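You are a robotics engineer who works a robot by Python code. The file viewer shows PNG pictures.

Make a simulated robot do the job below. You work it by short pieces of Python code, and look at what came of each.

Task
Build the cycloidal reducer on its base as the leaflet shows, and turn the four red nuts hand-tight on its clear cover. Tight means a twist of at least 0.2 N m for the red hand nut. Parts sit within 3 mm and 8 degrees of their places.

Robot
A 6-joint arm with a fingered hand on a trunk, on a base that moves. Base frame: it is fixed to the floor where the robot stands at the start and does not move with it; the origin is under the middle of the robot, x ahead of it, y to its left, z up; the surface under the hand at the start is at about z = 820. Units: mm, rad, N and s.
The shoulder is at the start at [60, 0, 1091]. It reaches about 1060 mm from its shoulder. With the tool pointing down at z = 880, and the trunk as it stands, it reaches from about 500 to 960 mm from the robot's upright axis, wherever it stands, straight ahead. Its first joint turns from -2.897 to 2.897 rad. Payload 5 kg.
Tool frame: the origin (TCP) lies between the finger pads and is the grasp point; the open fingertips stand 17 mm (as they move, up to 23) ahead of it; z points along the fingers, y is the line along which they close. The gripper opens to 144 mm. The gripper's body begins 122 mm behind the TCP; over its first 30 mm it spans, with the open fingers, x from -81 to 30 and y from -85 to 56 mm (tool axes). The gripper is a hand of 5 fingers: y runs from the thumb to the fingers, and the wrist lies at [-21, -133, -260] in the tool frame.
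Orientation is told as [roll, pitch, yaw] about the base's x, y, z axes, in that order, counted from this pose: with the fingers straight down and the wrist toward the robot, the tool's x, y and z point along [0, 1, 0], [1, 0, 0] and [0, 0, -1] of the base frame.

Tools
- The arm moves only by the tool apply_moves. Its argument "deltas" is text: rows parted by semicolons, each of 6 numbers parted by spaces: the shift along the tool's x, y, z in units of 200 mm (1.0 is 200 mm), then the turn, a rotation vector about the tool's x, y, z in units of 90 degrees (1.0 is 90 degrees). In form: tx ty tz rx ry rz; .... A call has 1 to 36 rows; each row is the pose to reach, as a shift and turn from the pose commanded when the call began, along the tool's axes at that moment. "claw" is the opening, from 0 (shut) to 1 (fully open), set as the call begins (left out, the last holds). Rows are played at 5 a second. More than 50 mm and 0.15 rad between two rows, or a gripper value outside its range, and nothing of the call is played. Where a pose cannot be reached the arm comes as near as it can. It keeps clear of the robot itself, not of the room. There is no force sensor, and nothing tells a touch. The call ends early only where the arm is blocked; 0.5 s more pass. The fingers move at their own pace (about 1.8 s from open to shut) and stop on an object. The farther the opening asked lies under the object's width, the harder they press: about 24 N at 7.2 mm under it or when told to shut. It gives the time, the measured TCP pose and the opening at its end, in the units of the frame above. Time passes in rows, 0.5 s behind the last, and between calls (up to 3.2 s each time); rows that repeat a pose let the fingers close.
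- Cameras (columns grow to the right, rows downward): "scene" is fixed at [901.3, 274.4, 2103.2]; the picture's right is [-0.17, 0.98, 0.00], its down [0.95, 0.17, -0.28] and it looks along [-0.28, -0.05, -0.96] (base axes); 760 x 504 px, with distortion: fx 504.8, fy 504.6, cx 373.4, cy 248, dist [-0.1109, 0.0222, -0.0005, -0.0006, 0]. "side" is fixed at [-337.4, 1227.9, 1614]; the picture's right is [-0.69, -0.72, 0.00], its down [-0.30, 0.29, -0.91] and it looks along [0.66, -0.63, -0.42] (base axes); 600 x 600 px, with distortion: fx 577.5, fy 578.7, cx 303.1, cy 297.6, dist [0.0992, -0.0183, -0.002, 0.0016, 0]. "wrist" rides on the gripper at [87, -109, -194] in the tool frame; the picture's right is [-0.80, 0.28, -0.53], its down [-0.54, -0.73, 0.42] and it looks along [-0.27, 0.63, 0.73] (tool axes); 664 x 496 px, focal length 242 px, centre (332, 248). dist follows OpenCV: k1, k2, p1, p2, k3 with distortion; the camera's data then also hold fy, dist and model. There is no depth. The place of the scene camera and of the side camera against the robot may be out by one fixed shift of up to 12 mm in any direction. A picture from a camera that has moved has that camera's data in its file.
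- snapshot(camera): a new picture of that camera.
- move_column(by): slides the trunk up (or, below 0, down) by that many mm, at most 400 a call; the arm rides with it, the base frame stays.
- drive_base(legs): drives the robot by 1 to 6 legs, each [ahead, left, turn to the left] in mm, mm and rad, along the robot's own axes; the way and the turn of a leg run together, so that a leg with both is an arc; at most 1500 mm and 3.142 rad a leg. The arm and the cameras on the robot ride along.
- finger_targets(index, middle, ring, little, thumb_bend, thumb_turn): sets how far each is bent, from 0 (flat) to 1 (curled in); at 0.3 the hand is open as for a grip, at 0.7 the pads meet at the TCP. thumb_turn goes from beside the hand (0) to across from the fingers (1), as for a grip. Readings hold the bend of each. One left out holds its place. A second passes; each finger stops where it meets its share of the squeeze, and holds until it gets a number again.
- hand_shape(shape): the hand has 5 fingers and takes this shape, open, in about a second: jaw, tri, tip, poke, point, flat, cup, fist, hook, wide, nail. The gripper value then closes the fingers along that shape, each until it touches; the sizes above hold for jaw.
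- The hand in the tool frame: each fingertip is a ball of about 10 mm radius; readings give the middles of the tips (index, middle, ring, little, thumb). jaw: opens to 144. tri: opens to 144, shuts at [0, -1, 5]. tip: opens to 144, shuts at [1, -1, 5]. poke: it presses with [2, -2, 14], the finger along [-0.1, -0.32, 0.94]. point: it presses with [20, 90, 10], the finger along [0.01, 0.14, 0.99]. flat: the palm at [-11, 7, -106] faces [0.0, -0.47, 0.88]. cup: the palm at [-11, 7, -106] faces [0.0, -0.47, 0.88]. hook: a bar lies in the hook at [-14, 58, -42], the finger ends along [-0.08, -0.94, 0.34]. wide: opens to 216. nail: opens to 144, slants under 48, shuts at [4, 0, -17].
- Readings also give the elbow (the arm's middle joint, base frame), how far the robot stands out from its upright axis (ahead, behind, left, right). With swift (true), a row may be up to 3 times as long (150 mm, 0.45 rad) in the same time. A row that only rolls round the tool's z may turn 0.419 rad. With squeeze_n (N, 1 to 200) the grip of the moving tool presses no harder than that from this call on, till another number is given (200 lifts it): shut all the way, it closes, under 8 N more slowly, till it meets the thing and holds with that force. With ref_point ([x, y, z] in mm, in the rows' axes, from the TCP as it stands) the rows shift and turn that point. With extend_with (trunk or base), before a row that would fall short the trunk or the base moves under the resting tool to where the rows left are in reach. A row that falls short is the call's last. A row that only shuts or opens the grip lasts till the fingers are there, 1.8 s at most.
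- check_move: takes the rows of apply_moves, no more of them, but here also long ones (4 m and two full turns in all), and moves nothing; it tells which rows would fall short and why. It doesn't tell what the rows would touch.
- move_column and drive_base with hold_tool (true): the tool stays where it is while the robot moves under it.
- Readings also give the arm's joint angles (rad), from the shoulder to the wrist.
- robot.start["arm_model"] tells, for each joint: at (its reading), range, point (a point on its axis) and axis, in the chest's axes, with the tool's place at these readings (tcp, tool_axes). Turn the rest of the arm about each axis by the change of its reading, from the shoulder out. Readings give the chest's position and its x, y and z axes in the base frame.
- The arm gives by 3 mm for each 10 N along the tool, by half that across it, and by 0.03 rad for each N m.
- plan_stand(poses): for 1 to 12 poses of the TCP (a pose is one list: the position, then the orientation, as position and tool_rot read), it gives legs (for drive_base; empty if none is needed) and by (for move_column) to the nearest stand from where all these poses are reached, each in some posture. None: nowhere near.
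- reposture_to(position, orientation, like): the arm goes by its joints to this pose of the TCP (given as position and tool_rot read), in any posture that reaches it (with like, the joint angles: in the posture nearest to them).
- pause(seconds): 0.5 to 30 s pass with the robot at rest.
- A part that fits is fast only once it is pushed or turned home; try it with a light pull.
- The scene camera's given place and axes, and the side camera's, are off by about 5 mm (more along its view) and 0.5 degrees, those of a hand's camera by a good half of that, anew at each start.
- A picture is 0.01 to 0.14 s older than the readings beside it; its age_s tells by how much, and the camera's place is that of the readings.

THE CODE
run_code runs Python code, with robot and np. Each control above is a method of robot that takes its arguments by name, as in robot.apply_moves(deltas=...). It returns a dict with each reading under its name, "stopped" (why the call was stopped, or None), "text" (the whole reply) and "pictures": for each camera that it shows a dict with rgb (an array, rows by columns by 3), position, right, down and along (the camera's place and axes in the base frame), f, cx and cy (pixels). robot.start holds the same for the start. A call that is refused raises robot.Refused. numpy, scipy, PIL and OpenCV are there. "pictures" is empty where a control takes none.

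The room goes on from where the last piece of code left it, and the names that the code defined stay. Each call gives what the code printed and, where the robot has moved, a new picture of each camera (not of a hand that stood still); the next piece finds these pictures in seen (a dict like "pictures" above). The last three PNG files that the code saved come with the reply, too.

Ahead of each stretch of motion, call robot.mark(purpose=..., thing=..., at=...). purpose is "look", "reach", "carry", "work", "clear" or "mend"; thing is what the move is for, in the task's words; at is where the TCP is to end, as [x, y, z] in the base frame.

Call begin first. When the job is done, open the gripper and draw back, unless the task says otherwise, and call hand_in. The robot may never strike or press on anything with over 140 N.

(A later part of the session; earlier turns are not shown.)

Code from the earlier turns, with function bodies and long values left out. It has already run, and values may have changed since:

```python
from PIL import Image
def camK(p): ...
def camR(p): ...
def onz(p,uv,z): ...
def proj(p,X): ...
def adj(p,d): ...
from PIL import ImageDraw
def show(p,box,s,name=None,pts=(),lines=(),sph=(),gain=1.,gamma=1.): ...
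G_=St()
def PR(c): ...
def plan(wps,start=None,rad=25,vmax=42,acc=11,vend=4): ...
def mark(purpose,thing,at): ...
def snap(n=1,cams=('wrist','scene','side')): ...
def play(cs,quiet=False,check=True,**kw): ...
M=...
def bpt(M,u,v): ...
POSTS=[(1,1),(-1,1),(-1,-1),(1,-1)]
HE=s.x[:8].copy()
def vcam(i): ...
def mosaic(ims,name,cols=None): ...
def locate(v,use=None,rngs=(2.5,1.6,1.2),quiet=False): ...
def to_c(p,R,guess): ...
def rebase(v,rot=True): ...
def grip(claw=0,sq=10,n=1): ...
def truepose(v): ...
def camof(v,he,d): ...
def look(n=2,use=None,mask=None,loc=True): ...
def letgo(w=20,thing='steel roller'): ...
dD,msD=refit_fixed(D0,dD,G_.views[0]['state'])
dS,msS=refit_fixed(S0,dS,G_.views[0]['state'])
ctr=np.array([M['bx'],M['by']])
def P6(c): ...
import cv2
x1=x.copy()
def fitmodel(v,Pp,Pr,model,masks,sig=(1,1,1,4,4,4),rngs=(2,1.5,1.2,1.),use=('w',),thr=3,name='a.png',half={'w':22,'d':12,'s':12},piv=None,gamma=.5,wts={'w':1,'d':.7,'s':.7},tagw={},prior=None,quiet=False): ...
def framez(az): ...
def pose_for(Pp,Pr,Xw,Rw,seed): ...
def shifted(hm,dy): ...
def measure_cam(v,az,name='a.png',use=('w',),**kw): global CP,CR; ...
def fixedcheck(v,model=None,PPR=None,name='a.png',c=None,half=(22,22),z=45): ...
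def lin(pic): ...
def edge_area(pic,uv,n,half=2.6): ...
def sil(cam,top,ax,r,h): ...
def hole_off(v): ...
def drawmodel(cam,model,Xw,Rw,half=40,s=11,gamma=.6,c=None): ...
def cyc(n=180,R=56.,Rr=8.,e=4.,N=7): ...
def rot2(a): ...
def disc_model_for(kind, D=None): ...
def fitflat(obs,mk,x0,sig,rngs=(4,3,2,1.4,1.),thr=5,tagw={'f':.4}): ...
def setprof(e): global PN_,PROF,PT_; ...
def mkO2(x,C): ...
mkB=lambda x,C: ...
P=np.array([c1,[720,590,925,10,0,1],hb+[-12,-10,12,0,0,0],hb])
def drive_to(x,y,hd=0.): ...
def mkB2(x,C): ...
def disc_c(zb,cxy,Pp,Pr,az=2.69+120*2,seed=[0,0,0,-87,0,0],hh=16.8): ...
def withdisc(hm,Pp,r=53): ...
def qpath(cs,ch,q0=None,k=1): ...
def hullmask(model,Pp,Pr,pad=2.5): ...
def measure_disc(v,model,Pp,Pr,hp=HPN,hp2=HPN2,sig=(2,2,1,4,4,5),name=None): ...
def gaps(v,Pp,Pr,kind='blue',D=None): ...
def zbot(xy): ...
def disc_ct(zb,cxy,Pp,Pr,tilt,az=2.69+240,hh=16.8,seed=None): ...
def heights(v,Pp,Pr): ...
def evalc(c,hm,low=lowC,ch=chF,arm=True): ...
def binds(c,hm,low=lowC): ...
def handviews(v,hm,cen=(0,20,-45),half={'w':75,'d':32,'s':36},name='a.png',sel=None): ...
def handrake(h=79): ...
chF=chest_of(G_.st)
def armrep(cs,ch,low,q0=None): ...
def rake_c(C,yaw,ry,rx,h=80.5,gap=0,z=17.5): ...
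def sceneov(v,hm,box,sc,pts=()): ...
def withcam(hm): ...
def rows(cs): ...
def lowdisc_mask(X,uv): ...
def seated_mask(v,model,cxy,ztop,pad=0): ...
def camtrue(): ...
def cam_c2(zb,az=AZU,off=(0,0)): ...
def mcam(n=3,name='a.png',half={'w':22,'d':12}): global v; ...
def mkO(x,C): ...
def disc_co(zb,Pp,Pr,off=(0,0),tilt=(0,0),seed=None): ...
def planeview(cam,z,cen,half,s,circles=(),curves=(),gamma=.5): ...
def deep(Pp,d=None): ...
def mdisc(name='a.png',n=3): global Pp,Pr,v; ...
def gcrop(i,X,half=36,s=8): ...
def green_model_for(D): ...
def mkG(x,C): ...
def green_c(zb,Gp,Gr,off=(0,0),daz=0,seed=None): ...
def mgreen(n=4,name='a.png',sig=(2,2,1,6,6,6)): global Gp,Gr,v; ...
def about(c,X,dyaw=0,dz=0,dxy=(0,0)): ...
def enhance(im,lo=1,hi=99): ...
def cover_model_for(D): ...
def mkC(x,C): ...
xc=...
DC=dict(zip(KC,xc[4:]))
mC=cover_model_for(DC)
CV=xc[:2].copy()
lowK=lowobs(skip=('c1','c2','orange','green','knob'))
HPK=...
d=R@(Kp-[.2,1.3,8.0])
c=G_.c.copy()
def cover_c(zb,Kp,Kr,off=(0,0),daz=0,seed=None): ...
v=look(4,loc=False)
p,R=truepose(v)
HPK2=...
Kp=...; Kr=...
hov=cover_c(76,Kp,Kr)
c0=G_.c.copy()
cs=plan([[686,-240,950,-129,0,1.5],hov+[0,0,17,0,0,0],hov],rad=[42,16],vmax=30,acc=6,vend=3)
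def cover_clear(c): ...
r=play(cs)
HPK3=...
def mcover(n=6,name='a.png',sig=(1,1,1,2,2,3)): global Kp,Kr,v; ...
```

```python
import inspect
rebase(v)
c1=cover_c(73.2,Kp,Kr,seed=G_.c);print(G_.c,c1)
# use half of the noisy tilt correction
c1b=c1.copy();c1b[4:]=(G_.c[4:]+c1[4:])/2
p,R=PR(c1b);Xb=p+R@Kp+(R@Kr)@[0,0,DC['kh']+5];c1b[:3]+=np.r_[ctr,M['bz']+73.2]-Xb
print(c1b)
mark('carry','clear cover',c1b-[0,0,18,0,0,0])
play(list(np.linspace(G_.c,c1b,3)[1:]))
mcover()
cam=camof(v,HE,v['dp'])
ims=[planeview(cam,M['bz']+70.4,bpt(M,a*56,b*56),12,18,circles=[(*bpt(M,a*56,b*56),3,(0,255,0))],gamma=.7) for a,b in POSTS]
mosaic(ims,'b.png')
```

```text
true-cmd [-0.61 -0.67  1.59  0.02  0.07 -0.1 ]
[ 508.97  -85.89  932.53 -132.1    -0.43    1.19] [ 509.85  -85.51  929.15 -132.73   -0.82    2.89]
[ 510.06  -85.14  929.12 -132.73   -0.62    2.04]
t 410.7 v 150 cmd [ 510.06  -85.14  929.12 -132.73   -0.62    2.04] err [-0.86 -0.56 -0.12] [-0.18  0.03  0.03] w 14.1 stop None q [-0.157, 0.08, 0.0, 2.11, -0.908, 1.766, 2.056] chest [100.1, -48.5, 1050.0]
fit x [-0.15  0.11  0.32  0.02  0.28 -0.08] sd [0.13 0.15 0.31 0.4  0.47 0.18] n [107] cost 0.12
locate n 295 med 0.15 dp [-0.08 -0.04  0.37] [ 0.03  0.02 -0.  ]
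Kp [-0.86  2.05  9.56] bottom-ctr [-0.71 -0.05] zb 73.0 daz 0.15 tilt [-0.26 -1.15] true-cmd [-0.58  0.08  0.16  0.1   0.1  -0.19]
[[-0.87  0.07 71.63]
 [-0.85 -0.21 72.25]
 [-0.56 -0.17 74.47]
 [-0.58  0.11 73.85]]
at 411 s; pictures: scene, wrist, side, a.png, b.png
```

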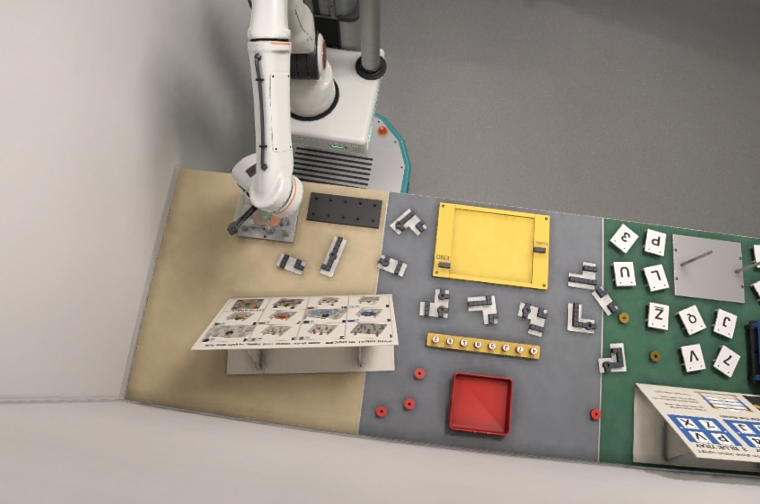

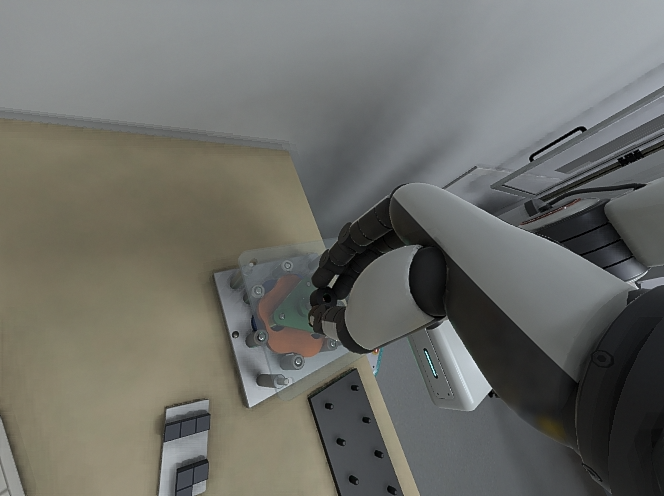

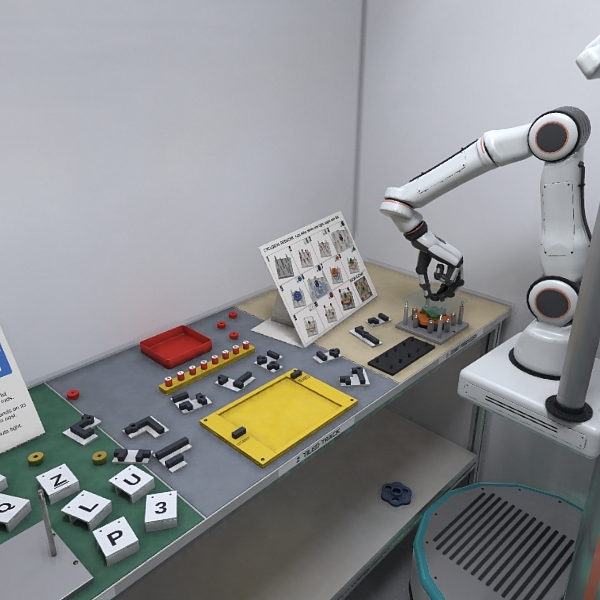

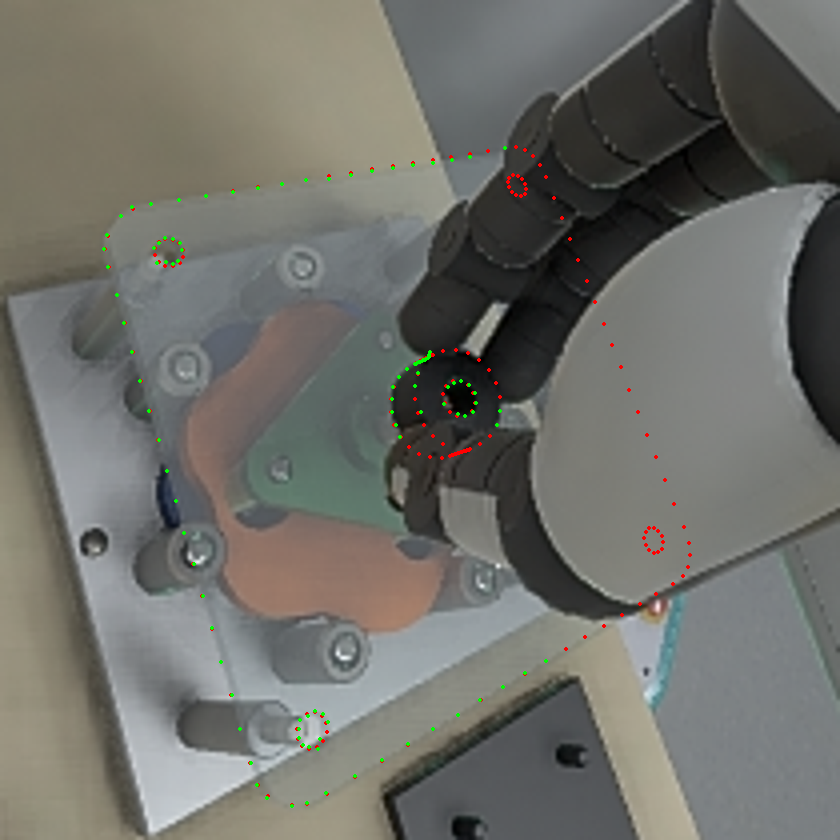

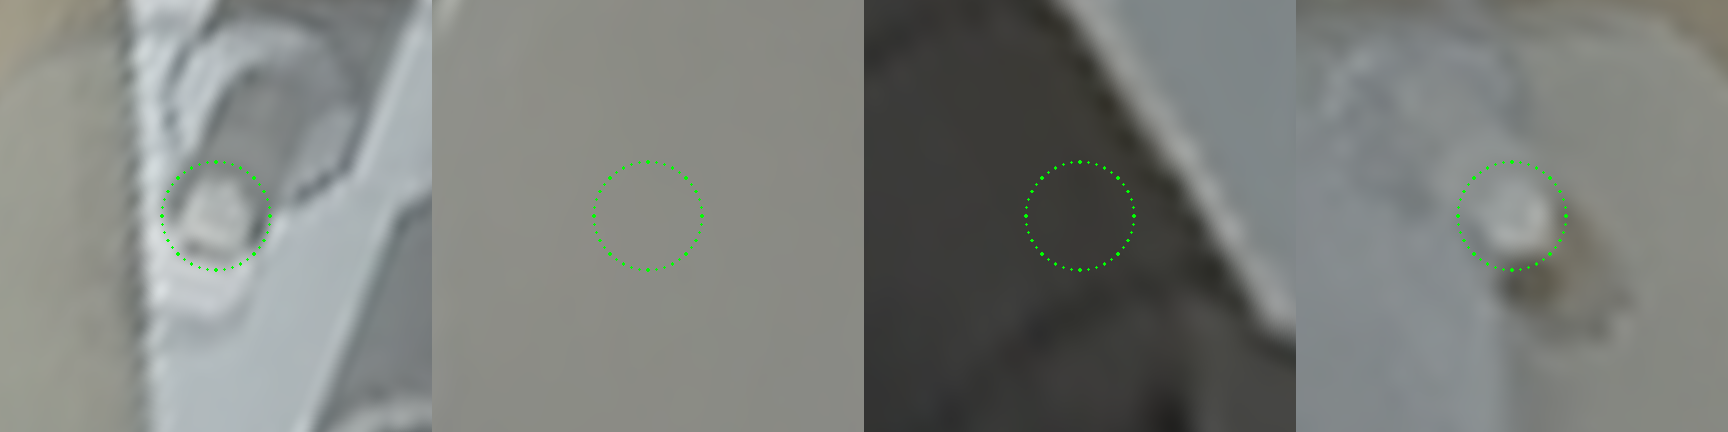

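```python
c0=G_.c.copy();dx=np.array([.6,0,0,0,0,0]);dz=lambda h:np.array([0,0,h,0,0,0.])
play([c0+dx+dz(-1.2),c0+dx+dz(-3),c0+dx+dz(-5),c0+dx+dz(-7)])
mcover()
```

```text
t 411.8 v 151 cmd [ 510.66  -85.14  922.12 -132.73   -0.62    2.04] err [-1.56  1.14 -0.32] [-0.18  0.03  0.03] w 14.1 stop None q [-0.157, 0.093, 0.0, 2.115, -0.897, 1.745, 2.073] chest [100.2, -48.5, 1050.0]
fit x [-0.02  0.12  0.09  0.17  0.12 -0.15] sd [0.13 0.15 0.3  0.4  0.47 0.18] n [106] cost 0.12
locate n 289 med 0.15 dp [-0.54 -0.73  0.24] [0.01 0.01 0.02]
Kp [-0.88  2.17  9.65] bottom-ctr [-0.79  0.21] zb 66.0 daz 0.25 tilt [-0.03 -1.07] true-cmd [-1.24  0.37  0.19  0.06  0.1  -0.15]
[[-1.04  0.43 64.85]
 [-1.02 -0.06 65.02]
 [-0.53 -0.02 67.11]
 [-0.56  0.47 66.94]]
at 412 s; pictures: scene, wrist, side, a.png
```

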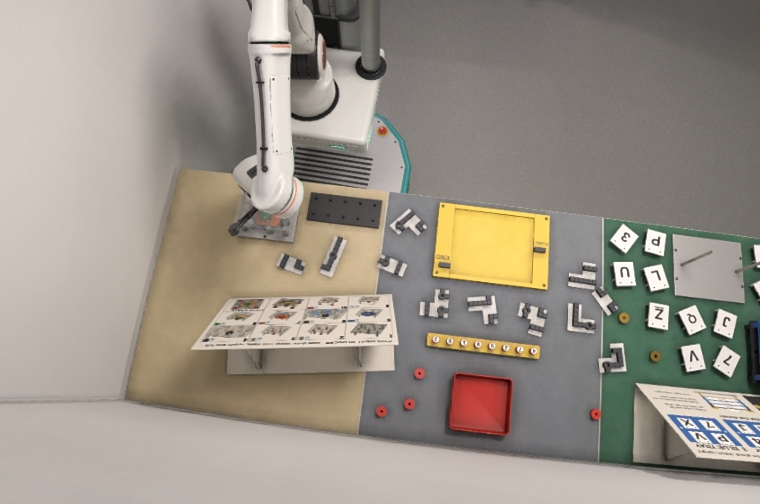

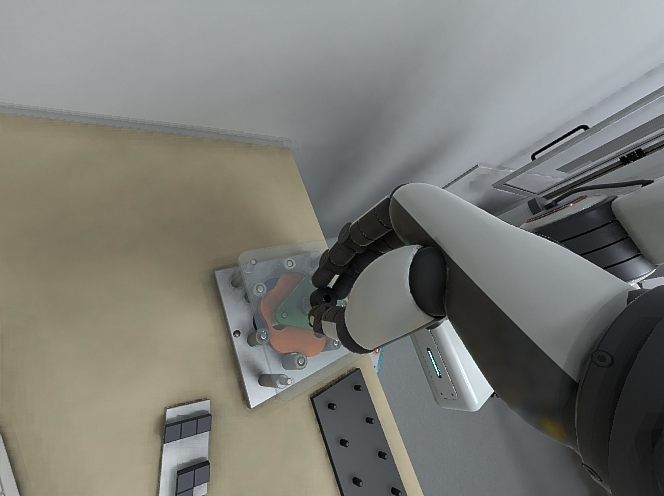

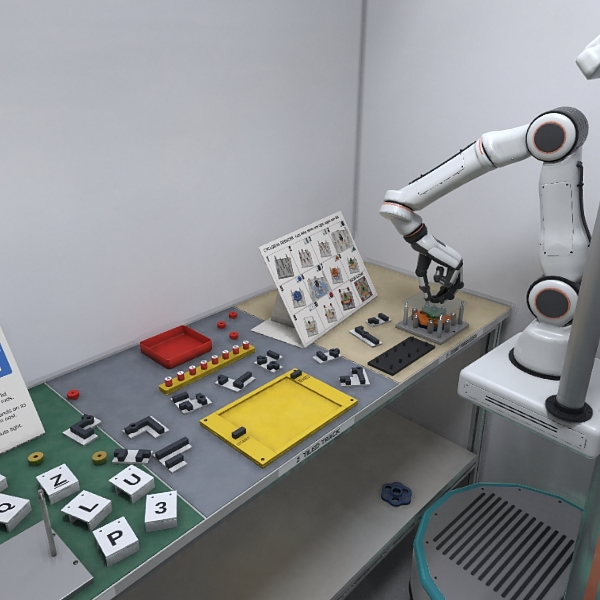

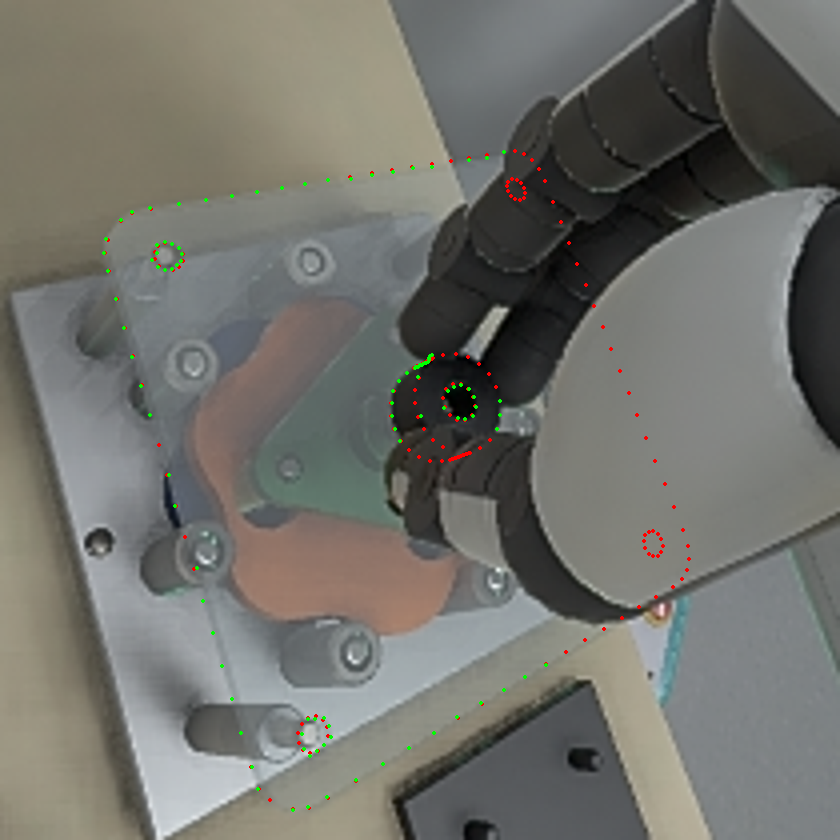

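```python
c0=G_.c.copy();dx=np.array([.6,-.1,0,0,0,0])
play([c0+dx+dz(-2),c0+dx+dz(-4.5),c0+dx+dz(-7),c0+dx+dz(-9),c0+dx+dz(-10.6),c0+dx+dz(-11.8)])
mcover()
```

```text
t 413.2 v 152 cmd [ 511.26  -85.24  910.32 -132.73   -0.62    2.04] err [-1.86 -0.36  0.48] [-0.18  0.03  0.03] w 14.6 stop None q [-0.155, 0.112, 0.0, 2.124, -0.883, 1.707, 2.098] chest [100.2, -48.5, 1050.0]
fit x [ 0.13 -0.39 -0.47 -0.88 -0.58 -0.1 ] sd [0.13 0.15 0.31 0.42 0.47 0.18] n [109] cost 0.1
locate n 283 med 0.15 dp [0.27 0.14 0.  ] [ 0.  0. -0.]
Kp [-0.76  1.78  9.17] bottom-ctr [ 0.39 -0.43] zb 55.1 daz 0.41 tilt [-1.05 -1.33] true-cmd [-0.68 -0.26  0.58  0.09  0.09 -0.16]
[[-0.06 -0.06 52.71]
 [-0.   -0.86 54.91]
 [ 0.84 -0.79 57.41]
 [ 0.78  0.01 55.21]]
at 413 s; pictures: scene, wrist, side, a.png
```

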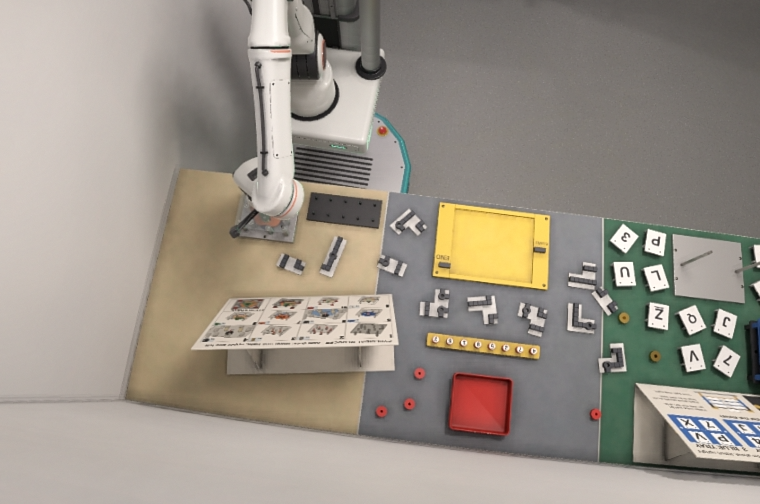

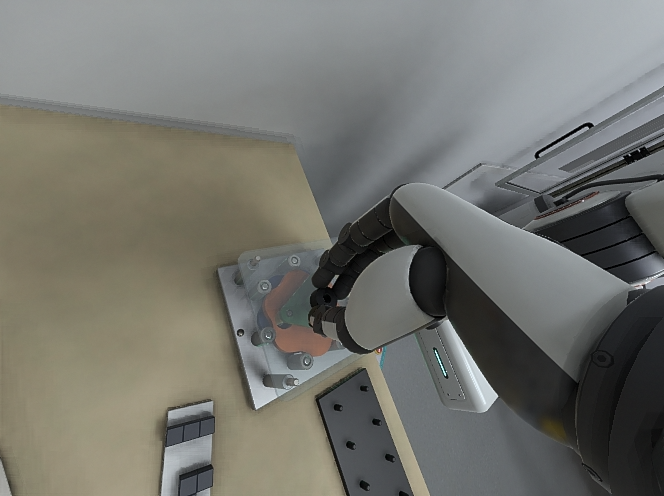

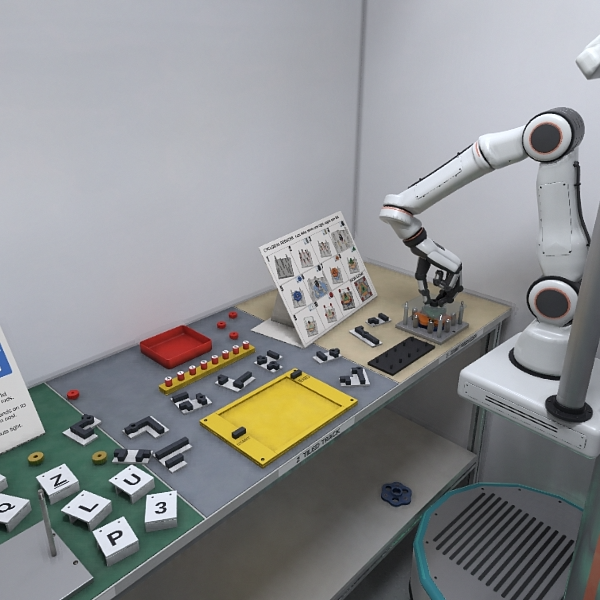

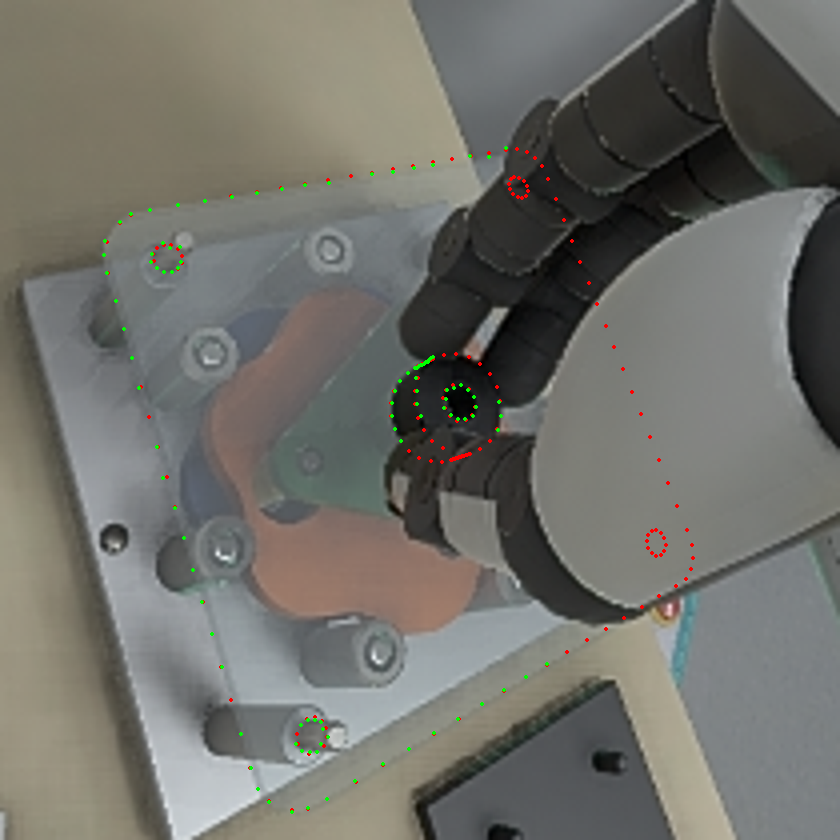

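```python
c0=G_.c.copy();mark('work','clear cover',c0+dz(-2))
play([c0+dz(-1.2),c0+dz(-2.4)])
mcover()
```

```text
t 413.8 v 153 cmd [ 511.26  -85.24  907.92 -132.73   -0.62    2.04] err [-1.86  0.24  0.88] [-0.26 -0.06  0.02] w 14.7 stop None q [-0.157, 0.113, 0.0, 2.126, -0.883, 1.703, 2.103] chest [100.0, -48.5, 1050.1]
fit x [-0.02 -0.3  -0.48 -0.96  0.24 -0.3 ] sd [0.13 0.15 0.31 0.41 0.49 0.18] n [108] cost 0.08
locate n 282 med 0.14 dp [-0.   -0.18  0.83] [ 0.01 -0.01  0.02]
Kp [-0.77  1.48  8.69] bottom-ctr [ 0.28 -0.27] zb 54.5 daz 0.67 tilt [-1.36 -2.29] true-cmd [-0.89 -0.    1.88  0.07  0.25 -0.11]
[[-0.47  0.3  50.85]
 [-0.36 -1.   53.78]
 [ 1.04 -0.84 58.08]
 [ 0.93  0.46 55.16]]
at 414 s; pictures: scene, wrist, side, a.png
```

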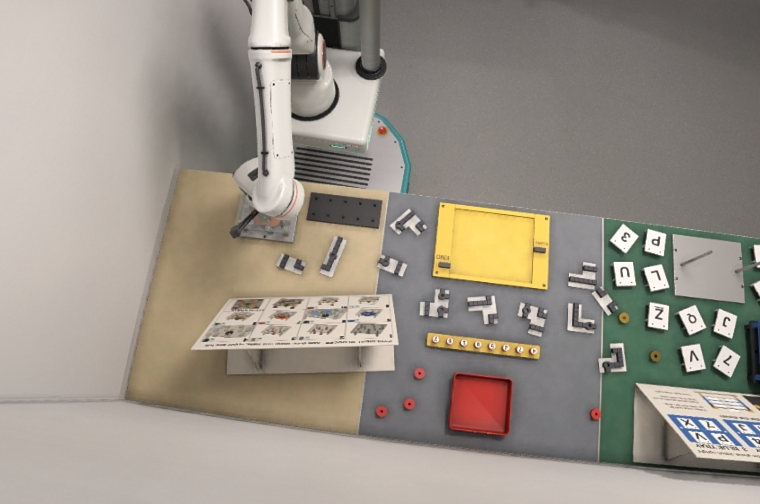

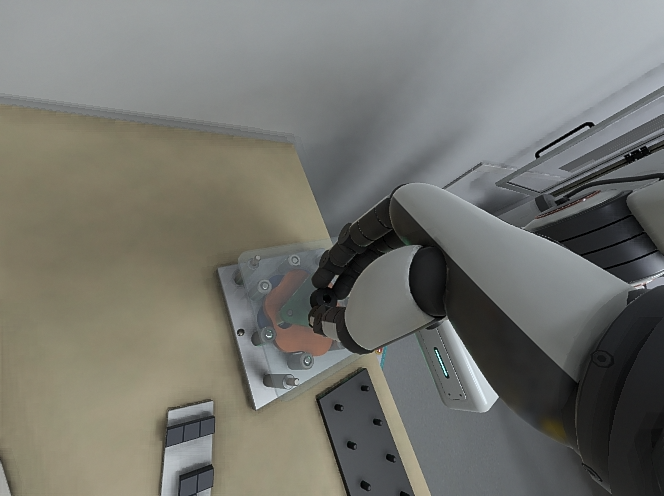

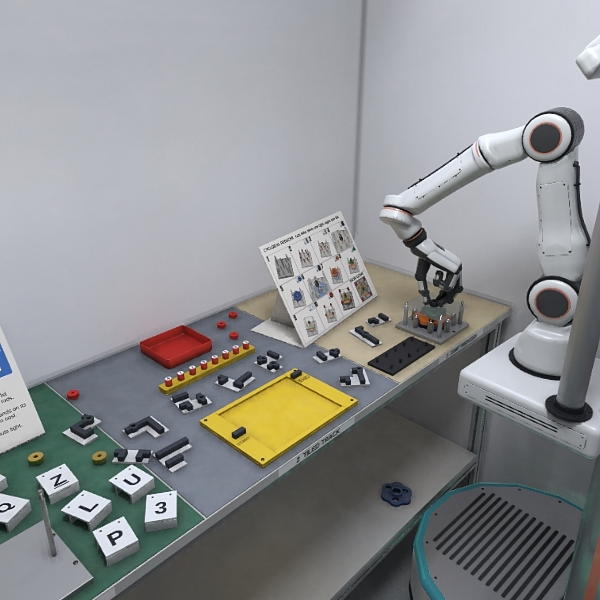

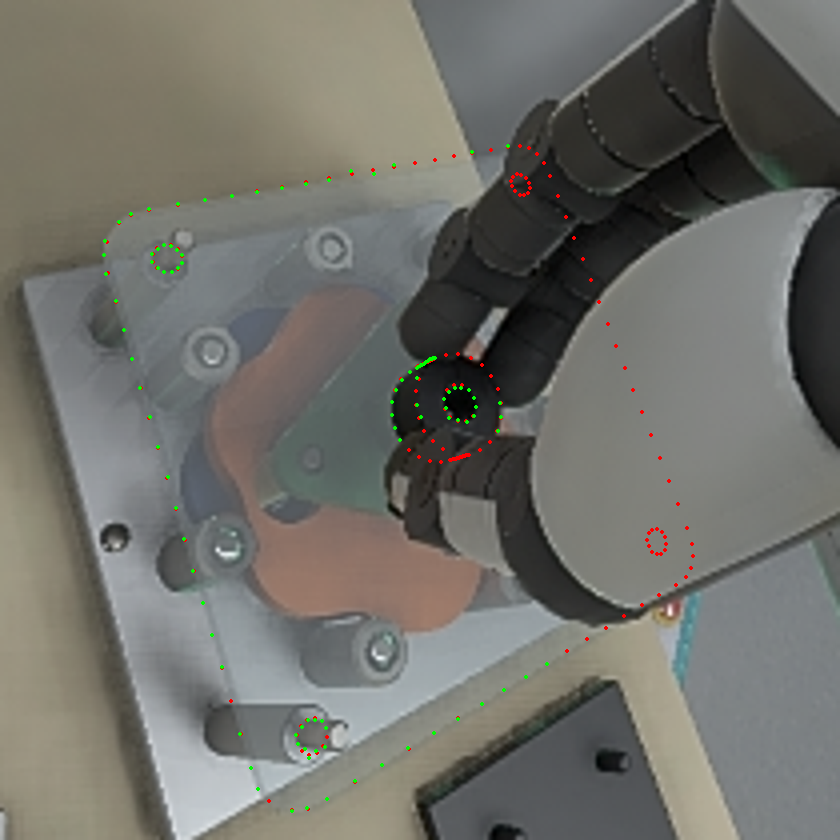

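```python
letgo(36,'clear cover')
v=look(6,loc=False);v['mask']=[HPK];locate(v)
print(G_.st['fingertips'])
NUT={'n1':(860,375),'n2':(937,362),'n3':(966,298),'n4':(888,824)}
for k,(x,y) in NUT.items():
    L=[]
    for i,vv in enumerate(G_.views):
        try: cam=vcam(i)
        except Exception as e: continue
        X=np.array([x,y,825.]);d=(X-cam['position'])@cam['along'];uv=proj(cam,X)
        if d>0 and 10<uv[0]<654 and 10<uv[1]<486: L.append((round(np.linalg.norm(X-cam['position'])),i,uv.round().tolist()))
    print(k,sorted(L)[:14])
```

```text
t 415.5 v 154 cmd [ 511.26  -85.24  907.92 -132.73   -0.62    2.04] err [-1.76  0.64  0.68] [-0.43  0.02  0.02] w 37.2 stop None q [-0.159, 0.117, 0.0, 2.124, -0.885, 1.705, 2.105] chest [99.9, -48.4, 1050.1]
locate n 258 med 0.17 dp [ 0.31 -0.17  1.21] [0.02 0.   0.02]
[[12.1, 30.4, 5.0], [-13.4, 28.4, 4.9], [-35.8, -10.1, -79.2], [-51.7, -12.0, -88.2], [-0.8, -30.5, 4.5]]
n1 [(482, 91, [515.0, 456.0]), (482, 93, [518.0, 455.0]), (495, 92, [493.0, 451.0]), (500, 90, [482.0, 450.0]), (552, 33, [306.0, 81.0]), (552, 34, [307.0, 81.0]), (556, 109, [241.0, 90.0]), (560, 29, [291.0, 66.0]), (561, 28, [291.0, 66.0]), (570, 72, [270.0, 48.0]), (570, 73, [270.0, 49.0]), (574, 54, [312.0, 81.0]), (574, 110, [243.0, 70.0]), (575, 83, [342.0, 56.0])]
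n2 [(517, 91, [516.0, 399.0]), (517, 93, [518.0, 398.0]), (529, 92, [497.0, 398.0]), (533, 90, [488.0, 398.0]), (558, 109, [274.0, 125.0]), (574, 83, [361.0, 99.0]), (575, 82, [359.0, 100.0]), (577, 110, [276.0, 106.0]), (583, 84, [351.0, 105.0]), (594, 108, [193.0, 81.0]), (620, 33, [325.0, 75.0]), (620, 34, [325.0, 75.0]), (623, 81, [309.0, 77.0]), (627, 28, [312.0, 62.0])]
n3 [(506, 109, [288.0, 149.0]), (518, 112, [261.0, 18.0]), (522, 83, [363.0, 126.0]), (523, 82, [362.0, 127.0]), (525, 110, [291.0, 129.0]), (531, 84, [354.0, 132.0]), (548, 108, [219.0, 108.0]), (573, 81, [316.0, 105.0]), (580, 111, [290.0, 56.0]), (581, 91, [539.0, 400.0]), (582, 93, [540.0, 399.0]), (592, 92, [520.0, 400.0]), (595, 90, [511.0, 400.0]), (641, 33, [352.0, 93.0])]
n4 [(265, 93, [248.0, 220.0]), (269, 91, [249.0, 218.0]), (272, 94, [289.0, 198.0]), (274, 97, [288.0, 199.0]), (275, 96, [287.0, 201.0]), (290, 95, [280.0, 210.0]), (292, 92, [243.0, 230.0]), (301, 98, [276.0, 216.0]), (301, 99, [276.0, 216.0]), (303, 90, [237.0, 235.0]), (982, 51, [286.0, 246.0]), (982, 52, [287.0, 246.0]), (985, 50, [287.0, 244.0]), (1000, 109, [252.0, 61.0])]
at 415 s; pictures: scene, wrist, side
```

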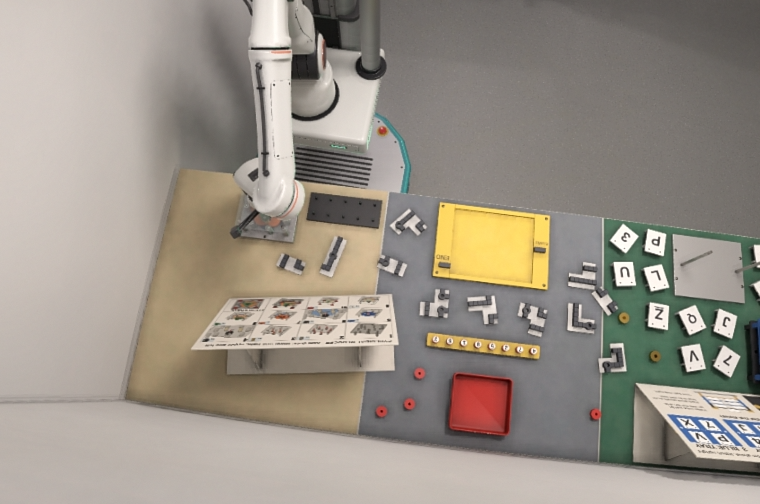

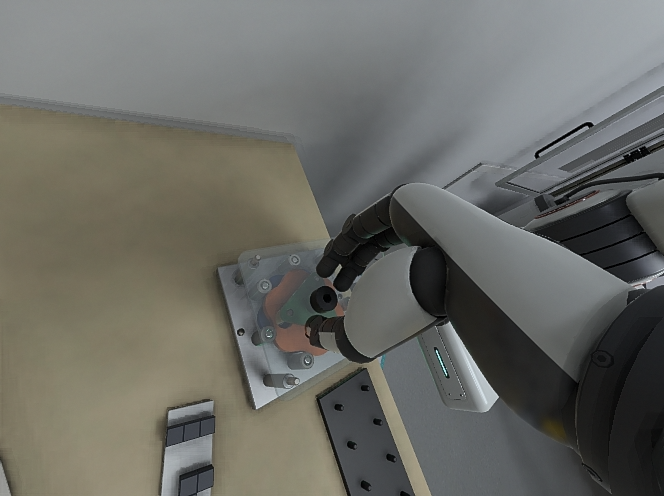

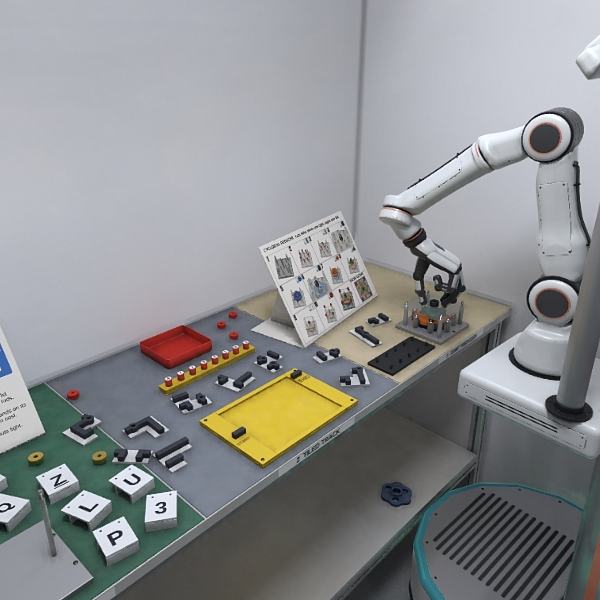

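```python
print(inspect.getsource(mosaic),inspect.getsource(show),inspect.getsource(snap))
X4=[888,824,825]
mosaic([gcrop(i,X4,22,10) for i in (93,91,94,98)],'a.png')
mosaic([gcrop(91,[860,375,825],16,14),gcrop(91,[937,362,825],16,14),gcrop(109,[966,298,825],16,14),gcrop(83,[966,298,825],16,14)],'b.png')
vv=snap(12)
ims=[]
for k in ('s','d'):
    cam=adj(vv[k],dS if k=='s' else dD)
    for n,(x,y) in NUT.items():
        c0=proj(cam,np.array([x,y,825.])).round().astype(int);ims.append(show(vv[k],(c0[0]-12,c0[1]-12,c0[0]+12,c0[1]+12),18,gamma=.8))
W=Image.new('RGB',(432*4,864))
for i,im in enumerate(ims): W.paste(im,(432*(i%4),432*(i//4)))
W.save('c.png')
```

```text
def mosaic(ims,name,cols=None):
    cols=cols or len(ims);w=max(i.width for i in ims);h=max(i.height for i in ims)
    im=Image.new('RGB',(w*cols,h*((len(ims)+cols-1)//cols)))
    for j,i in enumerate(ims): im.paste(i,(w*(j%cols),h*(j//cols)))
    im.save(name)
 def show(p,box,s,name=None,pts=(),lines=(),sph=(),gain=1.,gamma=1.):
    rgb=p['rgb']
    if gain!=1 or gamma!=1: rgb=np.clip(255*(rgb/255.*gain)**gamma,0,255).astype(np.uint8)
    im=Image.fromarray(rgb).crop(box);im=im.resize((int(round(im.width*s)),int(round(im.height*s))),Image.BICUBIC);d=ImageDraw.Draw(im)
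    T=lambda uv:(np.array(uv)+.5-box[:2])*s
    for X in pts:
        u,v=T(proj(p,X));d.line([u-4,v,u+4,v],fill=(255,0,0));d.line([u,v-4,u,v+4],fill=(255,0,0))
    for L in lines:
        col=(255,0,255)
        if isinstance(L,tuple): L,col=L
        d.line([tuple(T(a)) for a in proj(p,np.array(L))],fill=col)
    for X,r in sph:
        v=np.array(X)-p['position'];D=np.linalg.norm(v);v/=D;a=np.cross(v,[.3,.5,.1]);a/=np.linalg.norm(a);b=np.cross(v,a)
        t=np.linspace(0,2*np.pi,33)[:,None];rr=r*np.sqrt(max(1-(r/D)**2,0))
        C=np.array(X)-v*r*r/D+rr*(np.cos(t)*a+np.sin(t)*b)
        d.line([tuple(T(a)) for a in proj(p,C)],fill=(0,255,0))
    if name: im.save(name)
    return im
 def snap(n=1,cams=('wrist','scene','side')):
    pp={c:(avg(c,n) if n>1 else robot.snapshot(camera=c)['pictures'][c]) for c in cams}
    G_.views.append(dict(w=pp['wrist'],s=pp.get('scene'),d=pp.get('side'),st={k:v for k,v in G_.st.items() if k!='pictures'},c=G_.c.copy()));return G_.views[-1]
at 415 s; pictures: a.png, b.png, c.png
```

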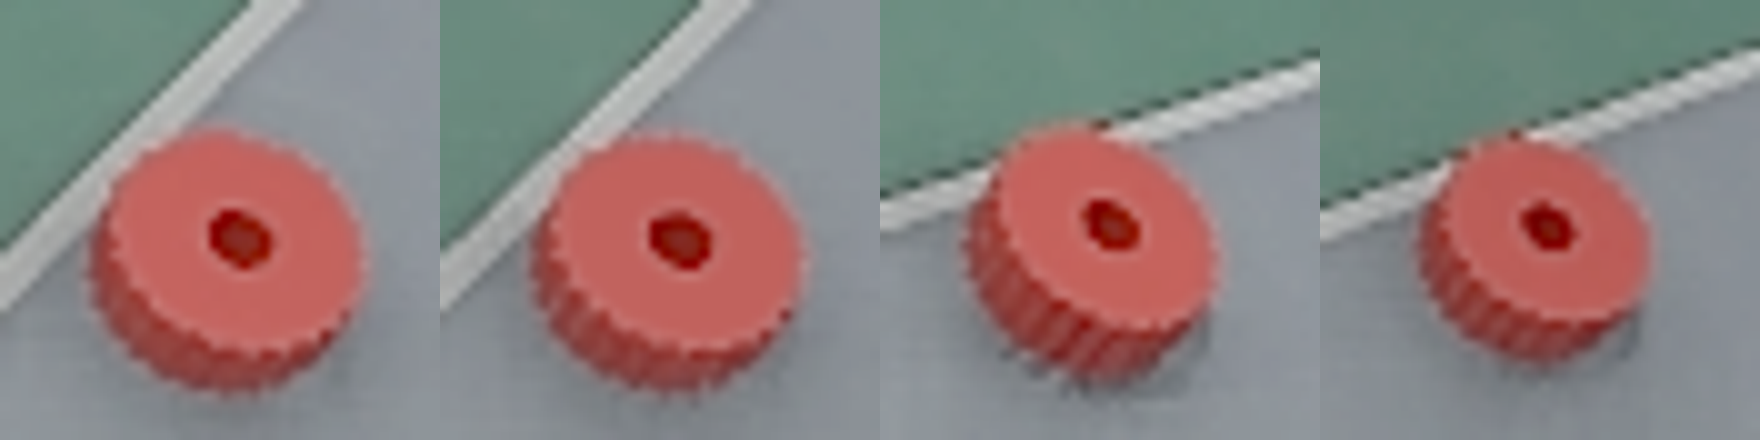

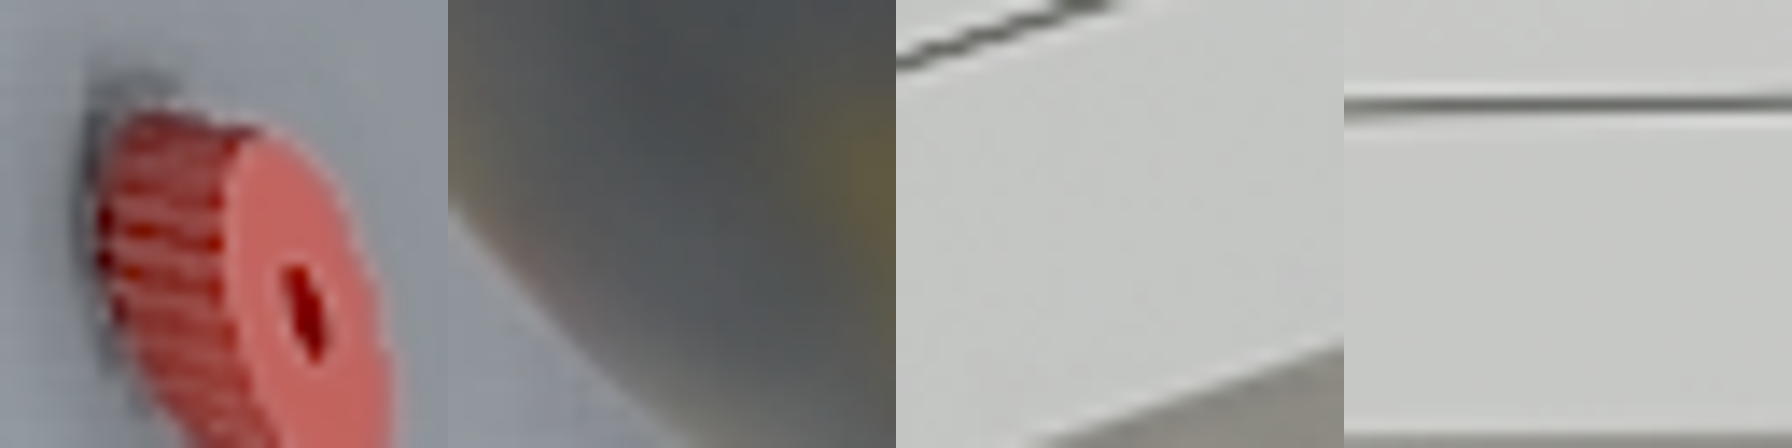

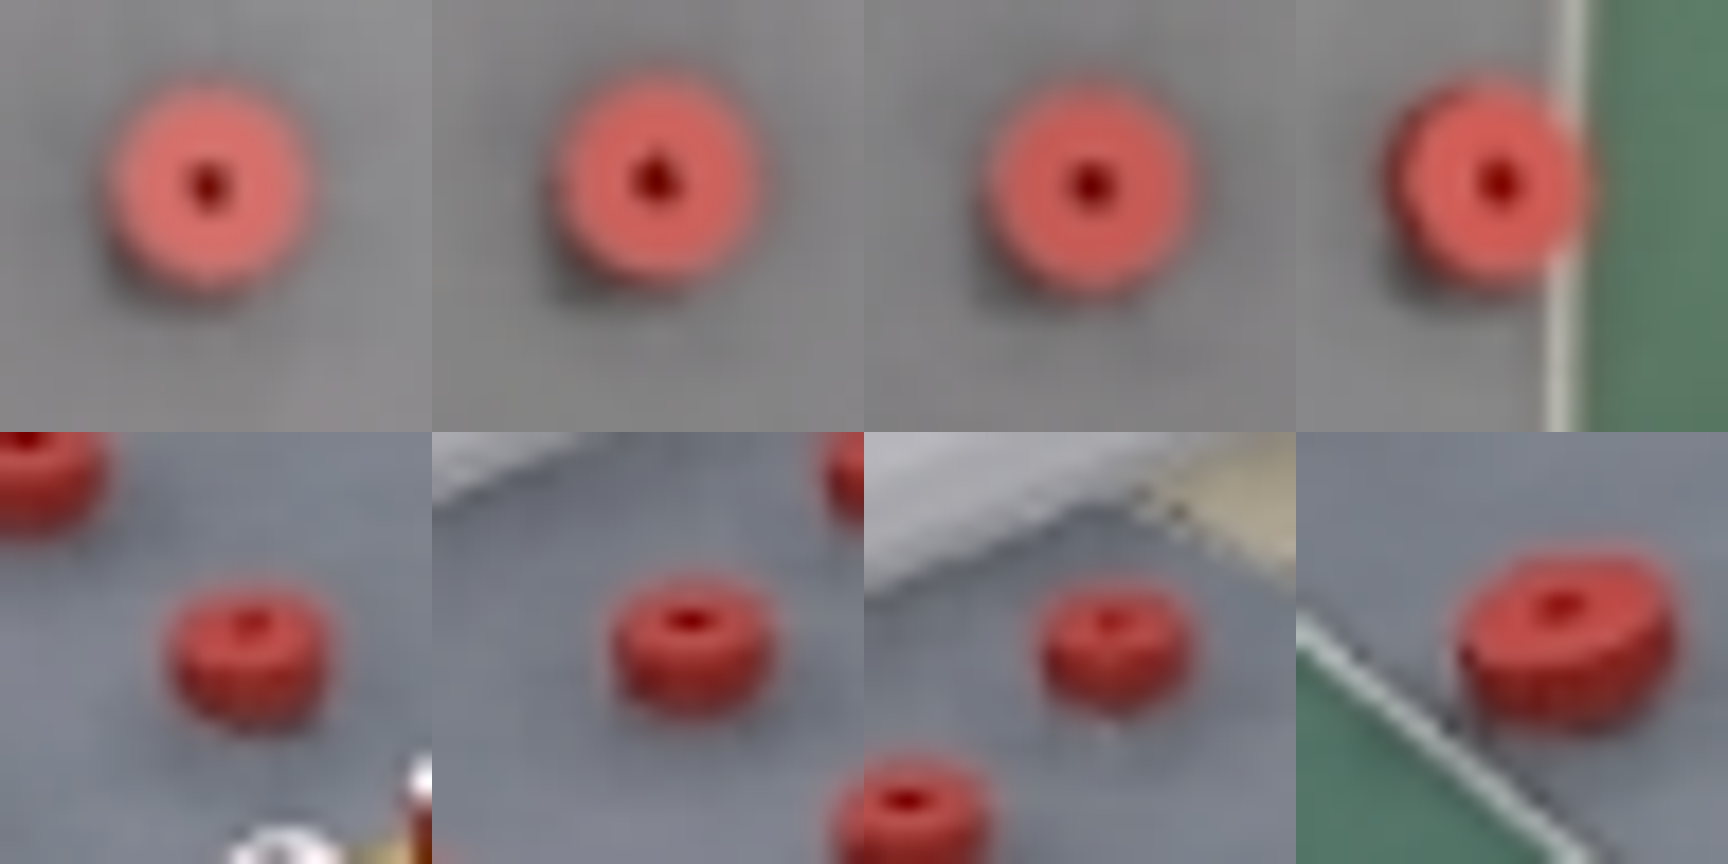

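```python
def redmap(pic):
    a=pic['rgb'].astype(float);return a[...,0]-.5*(a[...,1]+a[...,2])
def nutpts(top,ax,r,h,C,ri=3.3):
    ax=np.array(ax,float);ax=ax/np.linalg.norm(ax);d=C-top;u=d-ax*(d@ax);D=np.linalg.norm(u);u/=D;w=np.cross(ax,u);da=np.arccos(min(r/D,.99))
    e=lambda t:np.cos(t)[:,None]*u+np.sin(t)[:,None]*w
    X=[];T=[];tag=[]
    zs=np.linspace(1.5,h-1.5,5)[:,None]
    for s in(1,-1): X.append(top+ax*zs+r*e(np.array([s*da])));T.append(np.tile(ax,(5,1)));tag+=['s']*5
    t=np.linspace(-.9,.9,16)*da;X.append(top+ax*h+r*e(t));T.append(e(t+np.pi/2));tag+=['b']*16
    t=np.pi+np.linspace(-.9,.9,16)*(np.pi-da);X.append(top+r*e(t));T.append(e(t+np.pi/2));tag+=['t']*16
    t=np.linspace(-.85,.85,14)*da;X.append(top+(r-.25)*e(t));T.append(e(t+np.pi/2));tag+=['f']*14
    t=np.linspace(0,2*np.pi,14,endpoint=False);X.append(top+ri*e(t));T.append(e(t+np.pi/2));tag+=['i']*14
    return np.vstack(X),np.vstack(T),np.array(tag)
def dots(cam,pic,X,cen,half,s,gamma=.7,col=(0,255,0)):
    c0=proj(cam,np.array(cen,float)).round().astype(int);box=(c0[0]-half,c0[1]-half,c0[0]+half,c0[1]+half);im=show(pic,box,s,gamma=gamma);d=ImageDraw.Draw(im)
    for u in (proj(cam,X)+.5-box[:2])*s: d.ellipse([u[0]-1.5,u[1]-1.5,u[0]+1.5,u[1]+1.5],fill=col)
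    return im
ids=(91,93,94,98,92,96)
obs=[(vcam(i),G_.views[i]['w'],[],1) for i in ids]
mkN=lambda x,C:nutpts(np.array(x[:3]),[0,0,-1],x[3],x[4],C,x[5])
# start from the hole centre
P=[onz(vcam(i),proj(vcam(i),np.array(X4,float)).round()+np.array(o)/10-22-.5,831) for i,o in zip((93,91,94,98),[(240,240),(240,240),(232,226),(228,226)])];print(np.array(P))
x0=np.r_[np.mean(P,0),14,11,3.3]
xN=fitflat(obs,mkN,x0,(5,5,5,2,3,1),rngs=(3,2,1.4,1))
mosaic([dots(vcam(i),G_.views[i]['w'],mkN(xN,vcam(i)['position'])[0],xN[:3],22,10) for i in (93,91,94,98)],'a.png')
c=vcam(91);x1=fitflat([(c,G_.views[91]['w'],[],1)],mkN,np.r_[onz(c,proj(c,np.array([860,375,825.])).round()+np.array([305,313])/14-16-.5,xN[2]),xN[3:]],(8,8,.1,.5,3,1),rngs=(3,2,1.4,1))
dots(c,G_.views[91]['w'],mkN(x1,c['position'])[0],x1[:3],22,16).save('b.png')
```

```text
Traceback (most recent call last):
  File "code252", line 22, in <module>
    P=[onz(vcam(i),proj(vcam(i),np.array(X4,float)).round()+np.array(o)/10-22-.5,831) for i,o in zip((93,91,94,98),[(240,240),(240,240),(232,226),(228,226)])];print(np.array(P))
       ~~~^^^^^^^^^^^^^^^^^^^^^^^^^^^^^^^^^^^^^^^^^^^^^^^^^^^^^^^^^^^^^^^^^^^^^^^^^^^
  File "code2", line 14, in onz
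    v=ray(p,uv); o=np.array(p['position'],float)
TypeError: 'numpy.ndarray' object is not callable
at 415 s; pictures: none, as the robot has not moved
```

```python
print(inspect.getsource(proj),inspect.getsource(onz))
def ray(p,uv):
    uv=np.array(uv,float);x=(uv[...,0]-p['cx'])/p['f'];y=(uv[...,1]-p['cy'])/p.get('fy',p['f'])
    if p.get('dist') is not None:
        u=cv2.undistortPoints(np.stack([x,y],-1).reshape(-1,1,2),np.eye(3),np.array(p['dist'],float)).reshape(uv.shape);x,y=u[...,0],u[...,1]
    d=x[...,None]*np.array(p['right'])+y[...,None]*np.array(p['down'])+np.array(p['along']);return d/np.linalg.norm(d,axis=-1,keepdims=True)
P_=[onz(vcam(i),proj(vcam(i),np.array(X4,float)).round()+np.array(o)/10-22-.5,831) for i,o in zip((93,91,94,98),[(240,240),(240,240),(232,226),(228,226)])];print(np.array(P_))
x0=np.r_[np.mean(P_,0),14,11,3.3]
xN=fitflat(obs,mkN,x0,(5,5,5,2,3,1),rngs=(3,2,1.4,1))
mosaic([dots(vcam(i),G_.views[i]['w'],mkN(xN,vcam(i)['position'])[0],xN[:3],22,10) for i in (93,91,94,98)],'a.png')
c=vcam(91);x1=fitflat([(c,G_.views[91]['w'],[],1)],mkN,np.r_[onz(c,proj(c,np.array([860,375,825.])).round()+np.array([305,313])/14-16-.5,xN[2]),xN[3:]],(8,8,.1,.5,3,1),rngs=(3,2,1.4,1))
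dots(c,G_.views[91]['w'],mkN(x1,c['position'])[0],x1[:3],22,16).save('b.png')
```

```text
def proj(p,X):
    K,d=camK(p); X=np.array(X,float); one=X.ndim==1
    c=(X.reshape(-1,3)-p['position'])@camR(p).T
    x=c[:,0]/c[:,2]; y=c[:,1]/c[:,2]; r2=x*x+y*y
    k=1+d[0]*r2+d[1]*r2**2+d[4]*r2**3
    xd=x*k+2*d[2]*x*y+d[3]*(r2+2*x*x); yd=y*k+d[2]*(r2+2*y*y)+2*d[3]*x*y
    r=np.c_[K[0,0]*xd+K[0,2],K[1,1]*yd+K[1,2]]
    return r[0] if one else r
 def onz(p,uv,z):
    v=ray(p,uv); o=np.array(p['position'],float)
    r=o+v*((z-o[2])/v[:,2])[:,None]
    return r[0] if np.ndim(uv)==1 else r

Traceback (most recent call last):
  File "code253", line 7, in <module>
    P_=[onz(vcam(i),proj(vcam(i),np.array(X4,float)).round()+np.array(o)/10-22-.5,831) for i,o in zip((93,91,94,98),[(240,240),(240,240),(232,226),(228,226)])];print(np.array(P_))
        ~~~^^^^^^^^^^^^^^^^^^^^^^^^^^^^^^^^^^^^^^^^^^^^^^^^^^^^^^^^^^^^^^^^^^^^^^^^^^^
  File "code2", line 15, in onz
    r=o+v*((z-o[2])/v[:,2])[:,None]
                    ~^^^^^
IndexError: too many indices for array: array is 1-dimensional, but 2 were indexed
at 415 s; pictures: none, as the robot has not moved
```

```python
def ray(p,uv):
    K,d=camK(p);u=cv2.undistortPoints(np.array(uv,float).reshape(-1,1,2),K,np.array(d,float)).reshape(-1,2)
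    w=np.c_[u,np.ones(len(u))]@camR(p);return w/np.linalg.norm(w,axis=1,keepdims=True)
P_=[onz(vcam(i),proj(vcam(i),np.array(X4,float)).round()+np.array(o)/10-22-.5,831) for i,o in zip((93,91,94,98),[(240,240),(240,240),(232,226),(228,226)])];print(np.array(P_))
x0=np.r_[np.mean(P_,0),14,11,3.3]
xN=fitflat(obs,mkN,x0,(5,5,5,2,3,1),rngs=(3,2,1.4,1))
mosaic([dots(vcam(i),G_.views[i]['w'],mkN(xN,vcam(i)['position'])[0],xN[:3],22,10) for i in (93,91,94,98)],'a.png')
c=vcam(91);x1=fitflat([(c,G_.views[91]['w'],[],1)],mkN,np.r_[onz(c,proj(c,np.array([860,375,825.])).round()+np.array([305,313])/14-16-.5,xN[2]),xN[3:]],(8,8,.1,.5,3,1),rngs=(3,2,1.4,1))
dots(c,G_.views[91]['w'],mkN(x1,c['position'])[0],x1[:3],22,16).save('b.png')
```

```text
[[883.69 821.06 831.  ]
 [883.61 820.91 831.  ]
 [883.81 820.65 831.  ]
 [884.13 821.57 831.  ]]
fit [884.49 821.28 829.77  12.65   9.16   3.14] med 0.53 [70, 70, 69, 70, 70, 68]
fit [855.4  372.6  829.77  12.76   9.44   3.18] med 0.25 [70]
at 415 s; pictures: a.png, b.png
```

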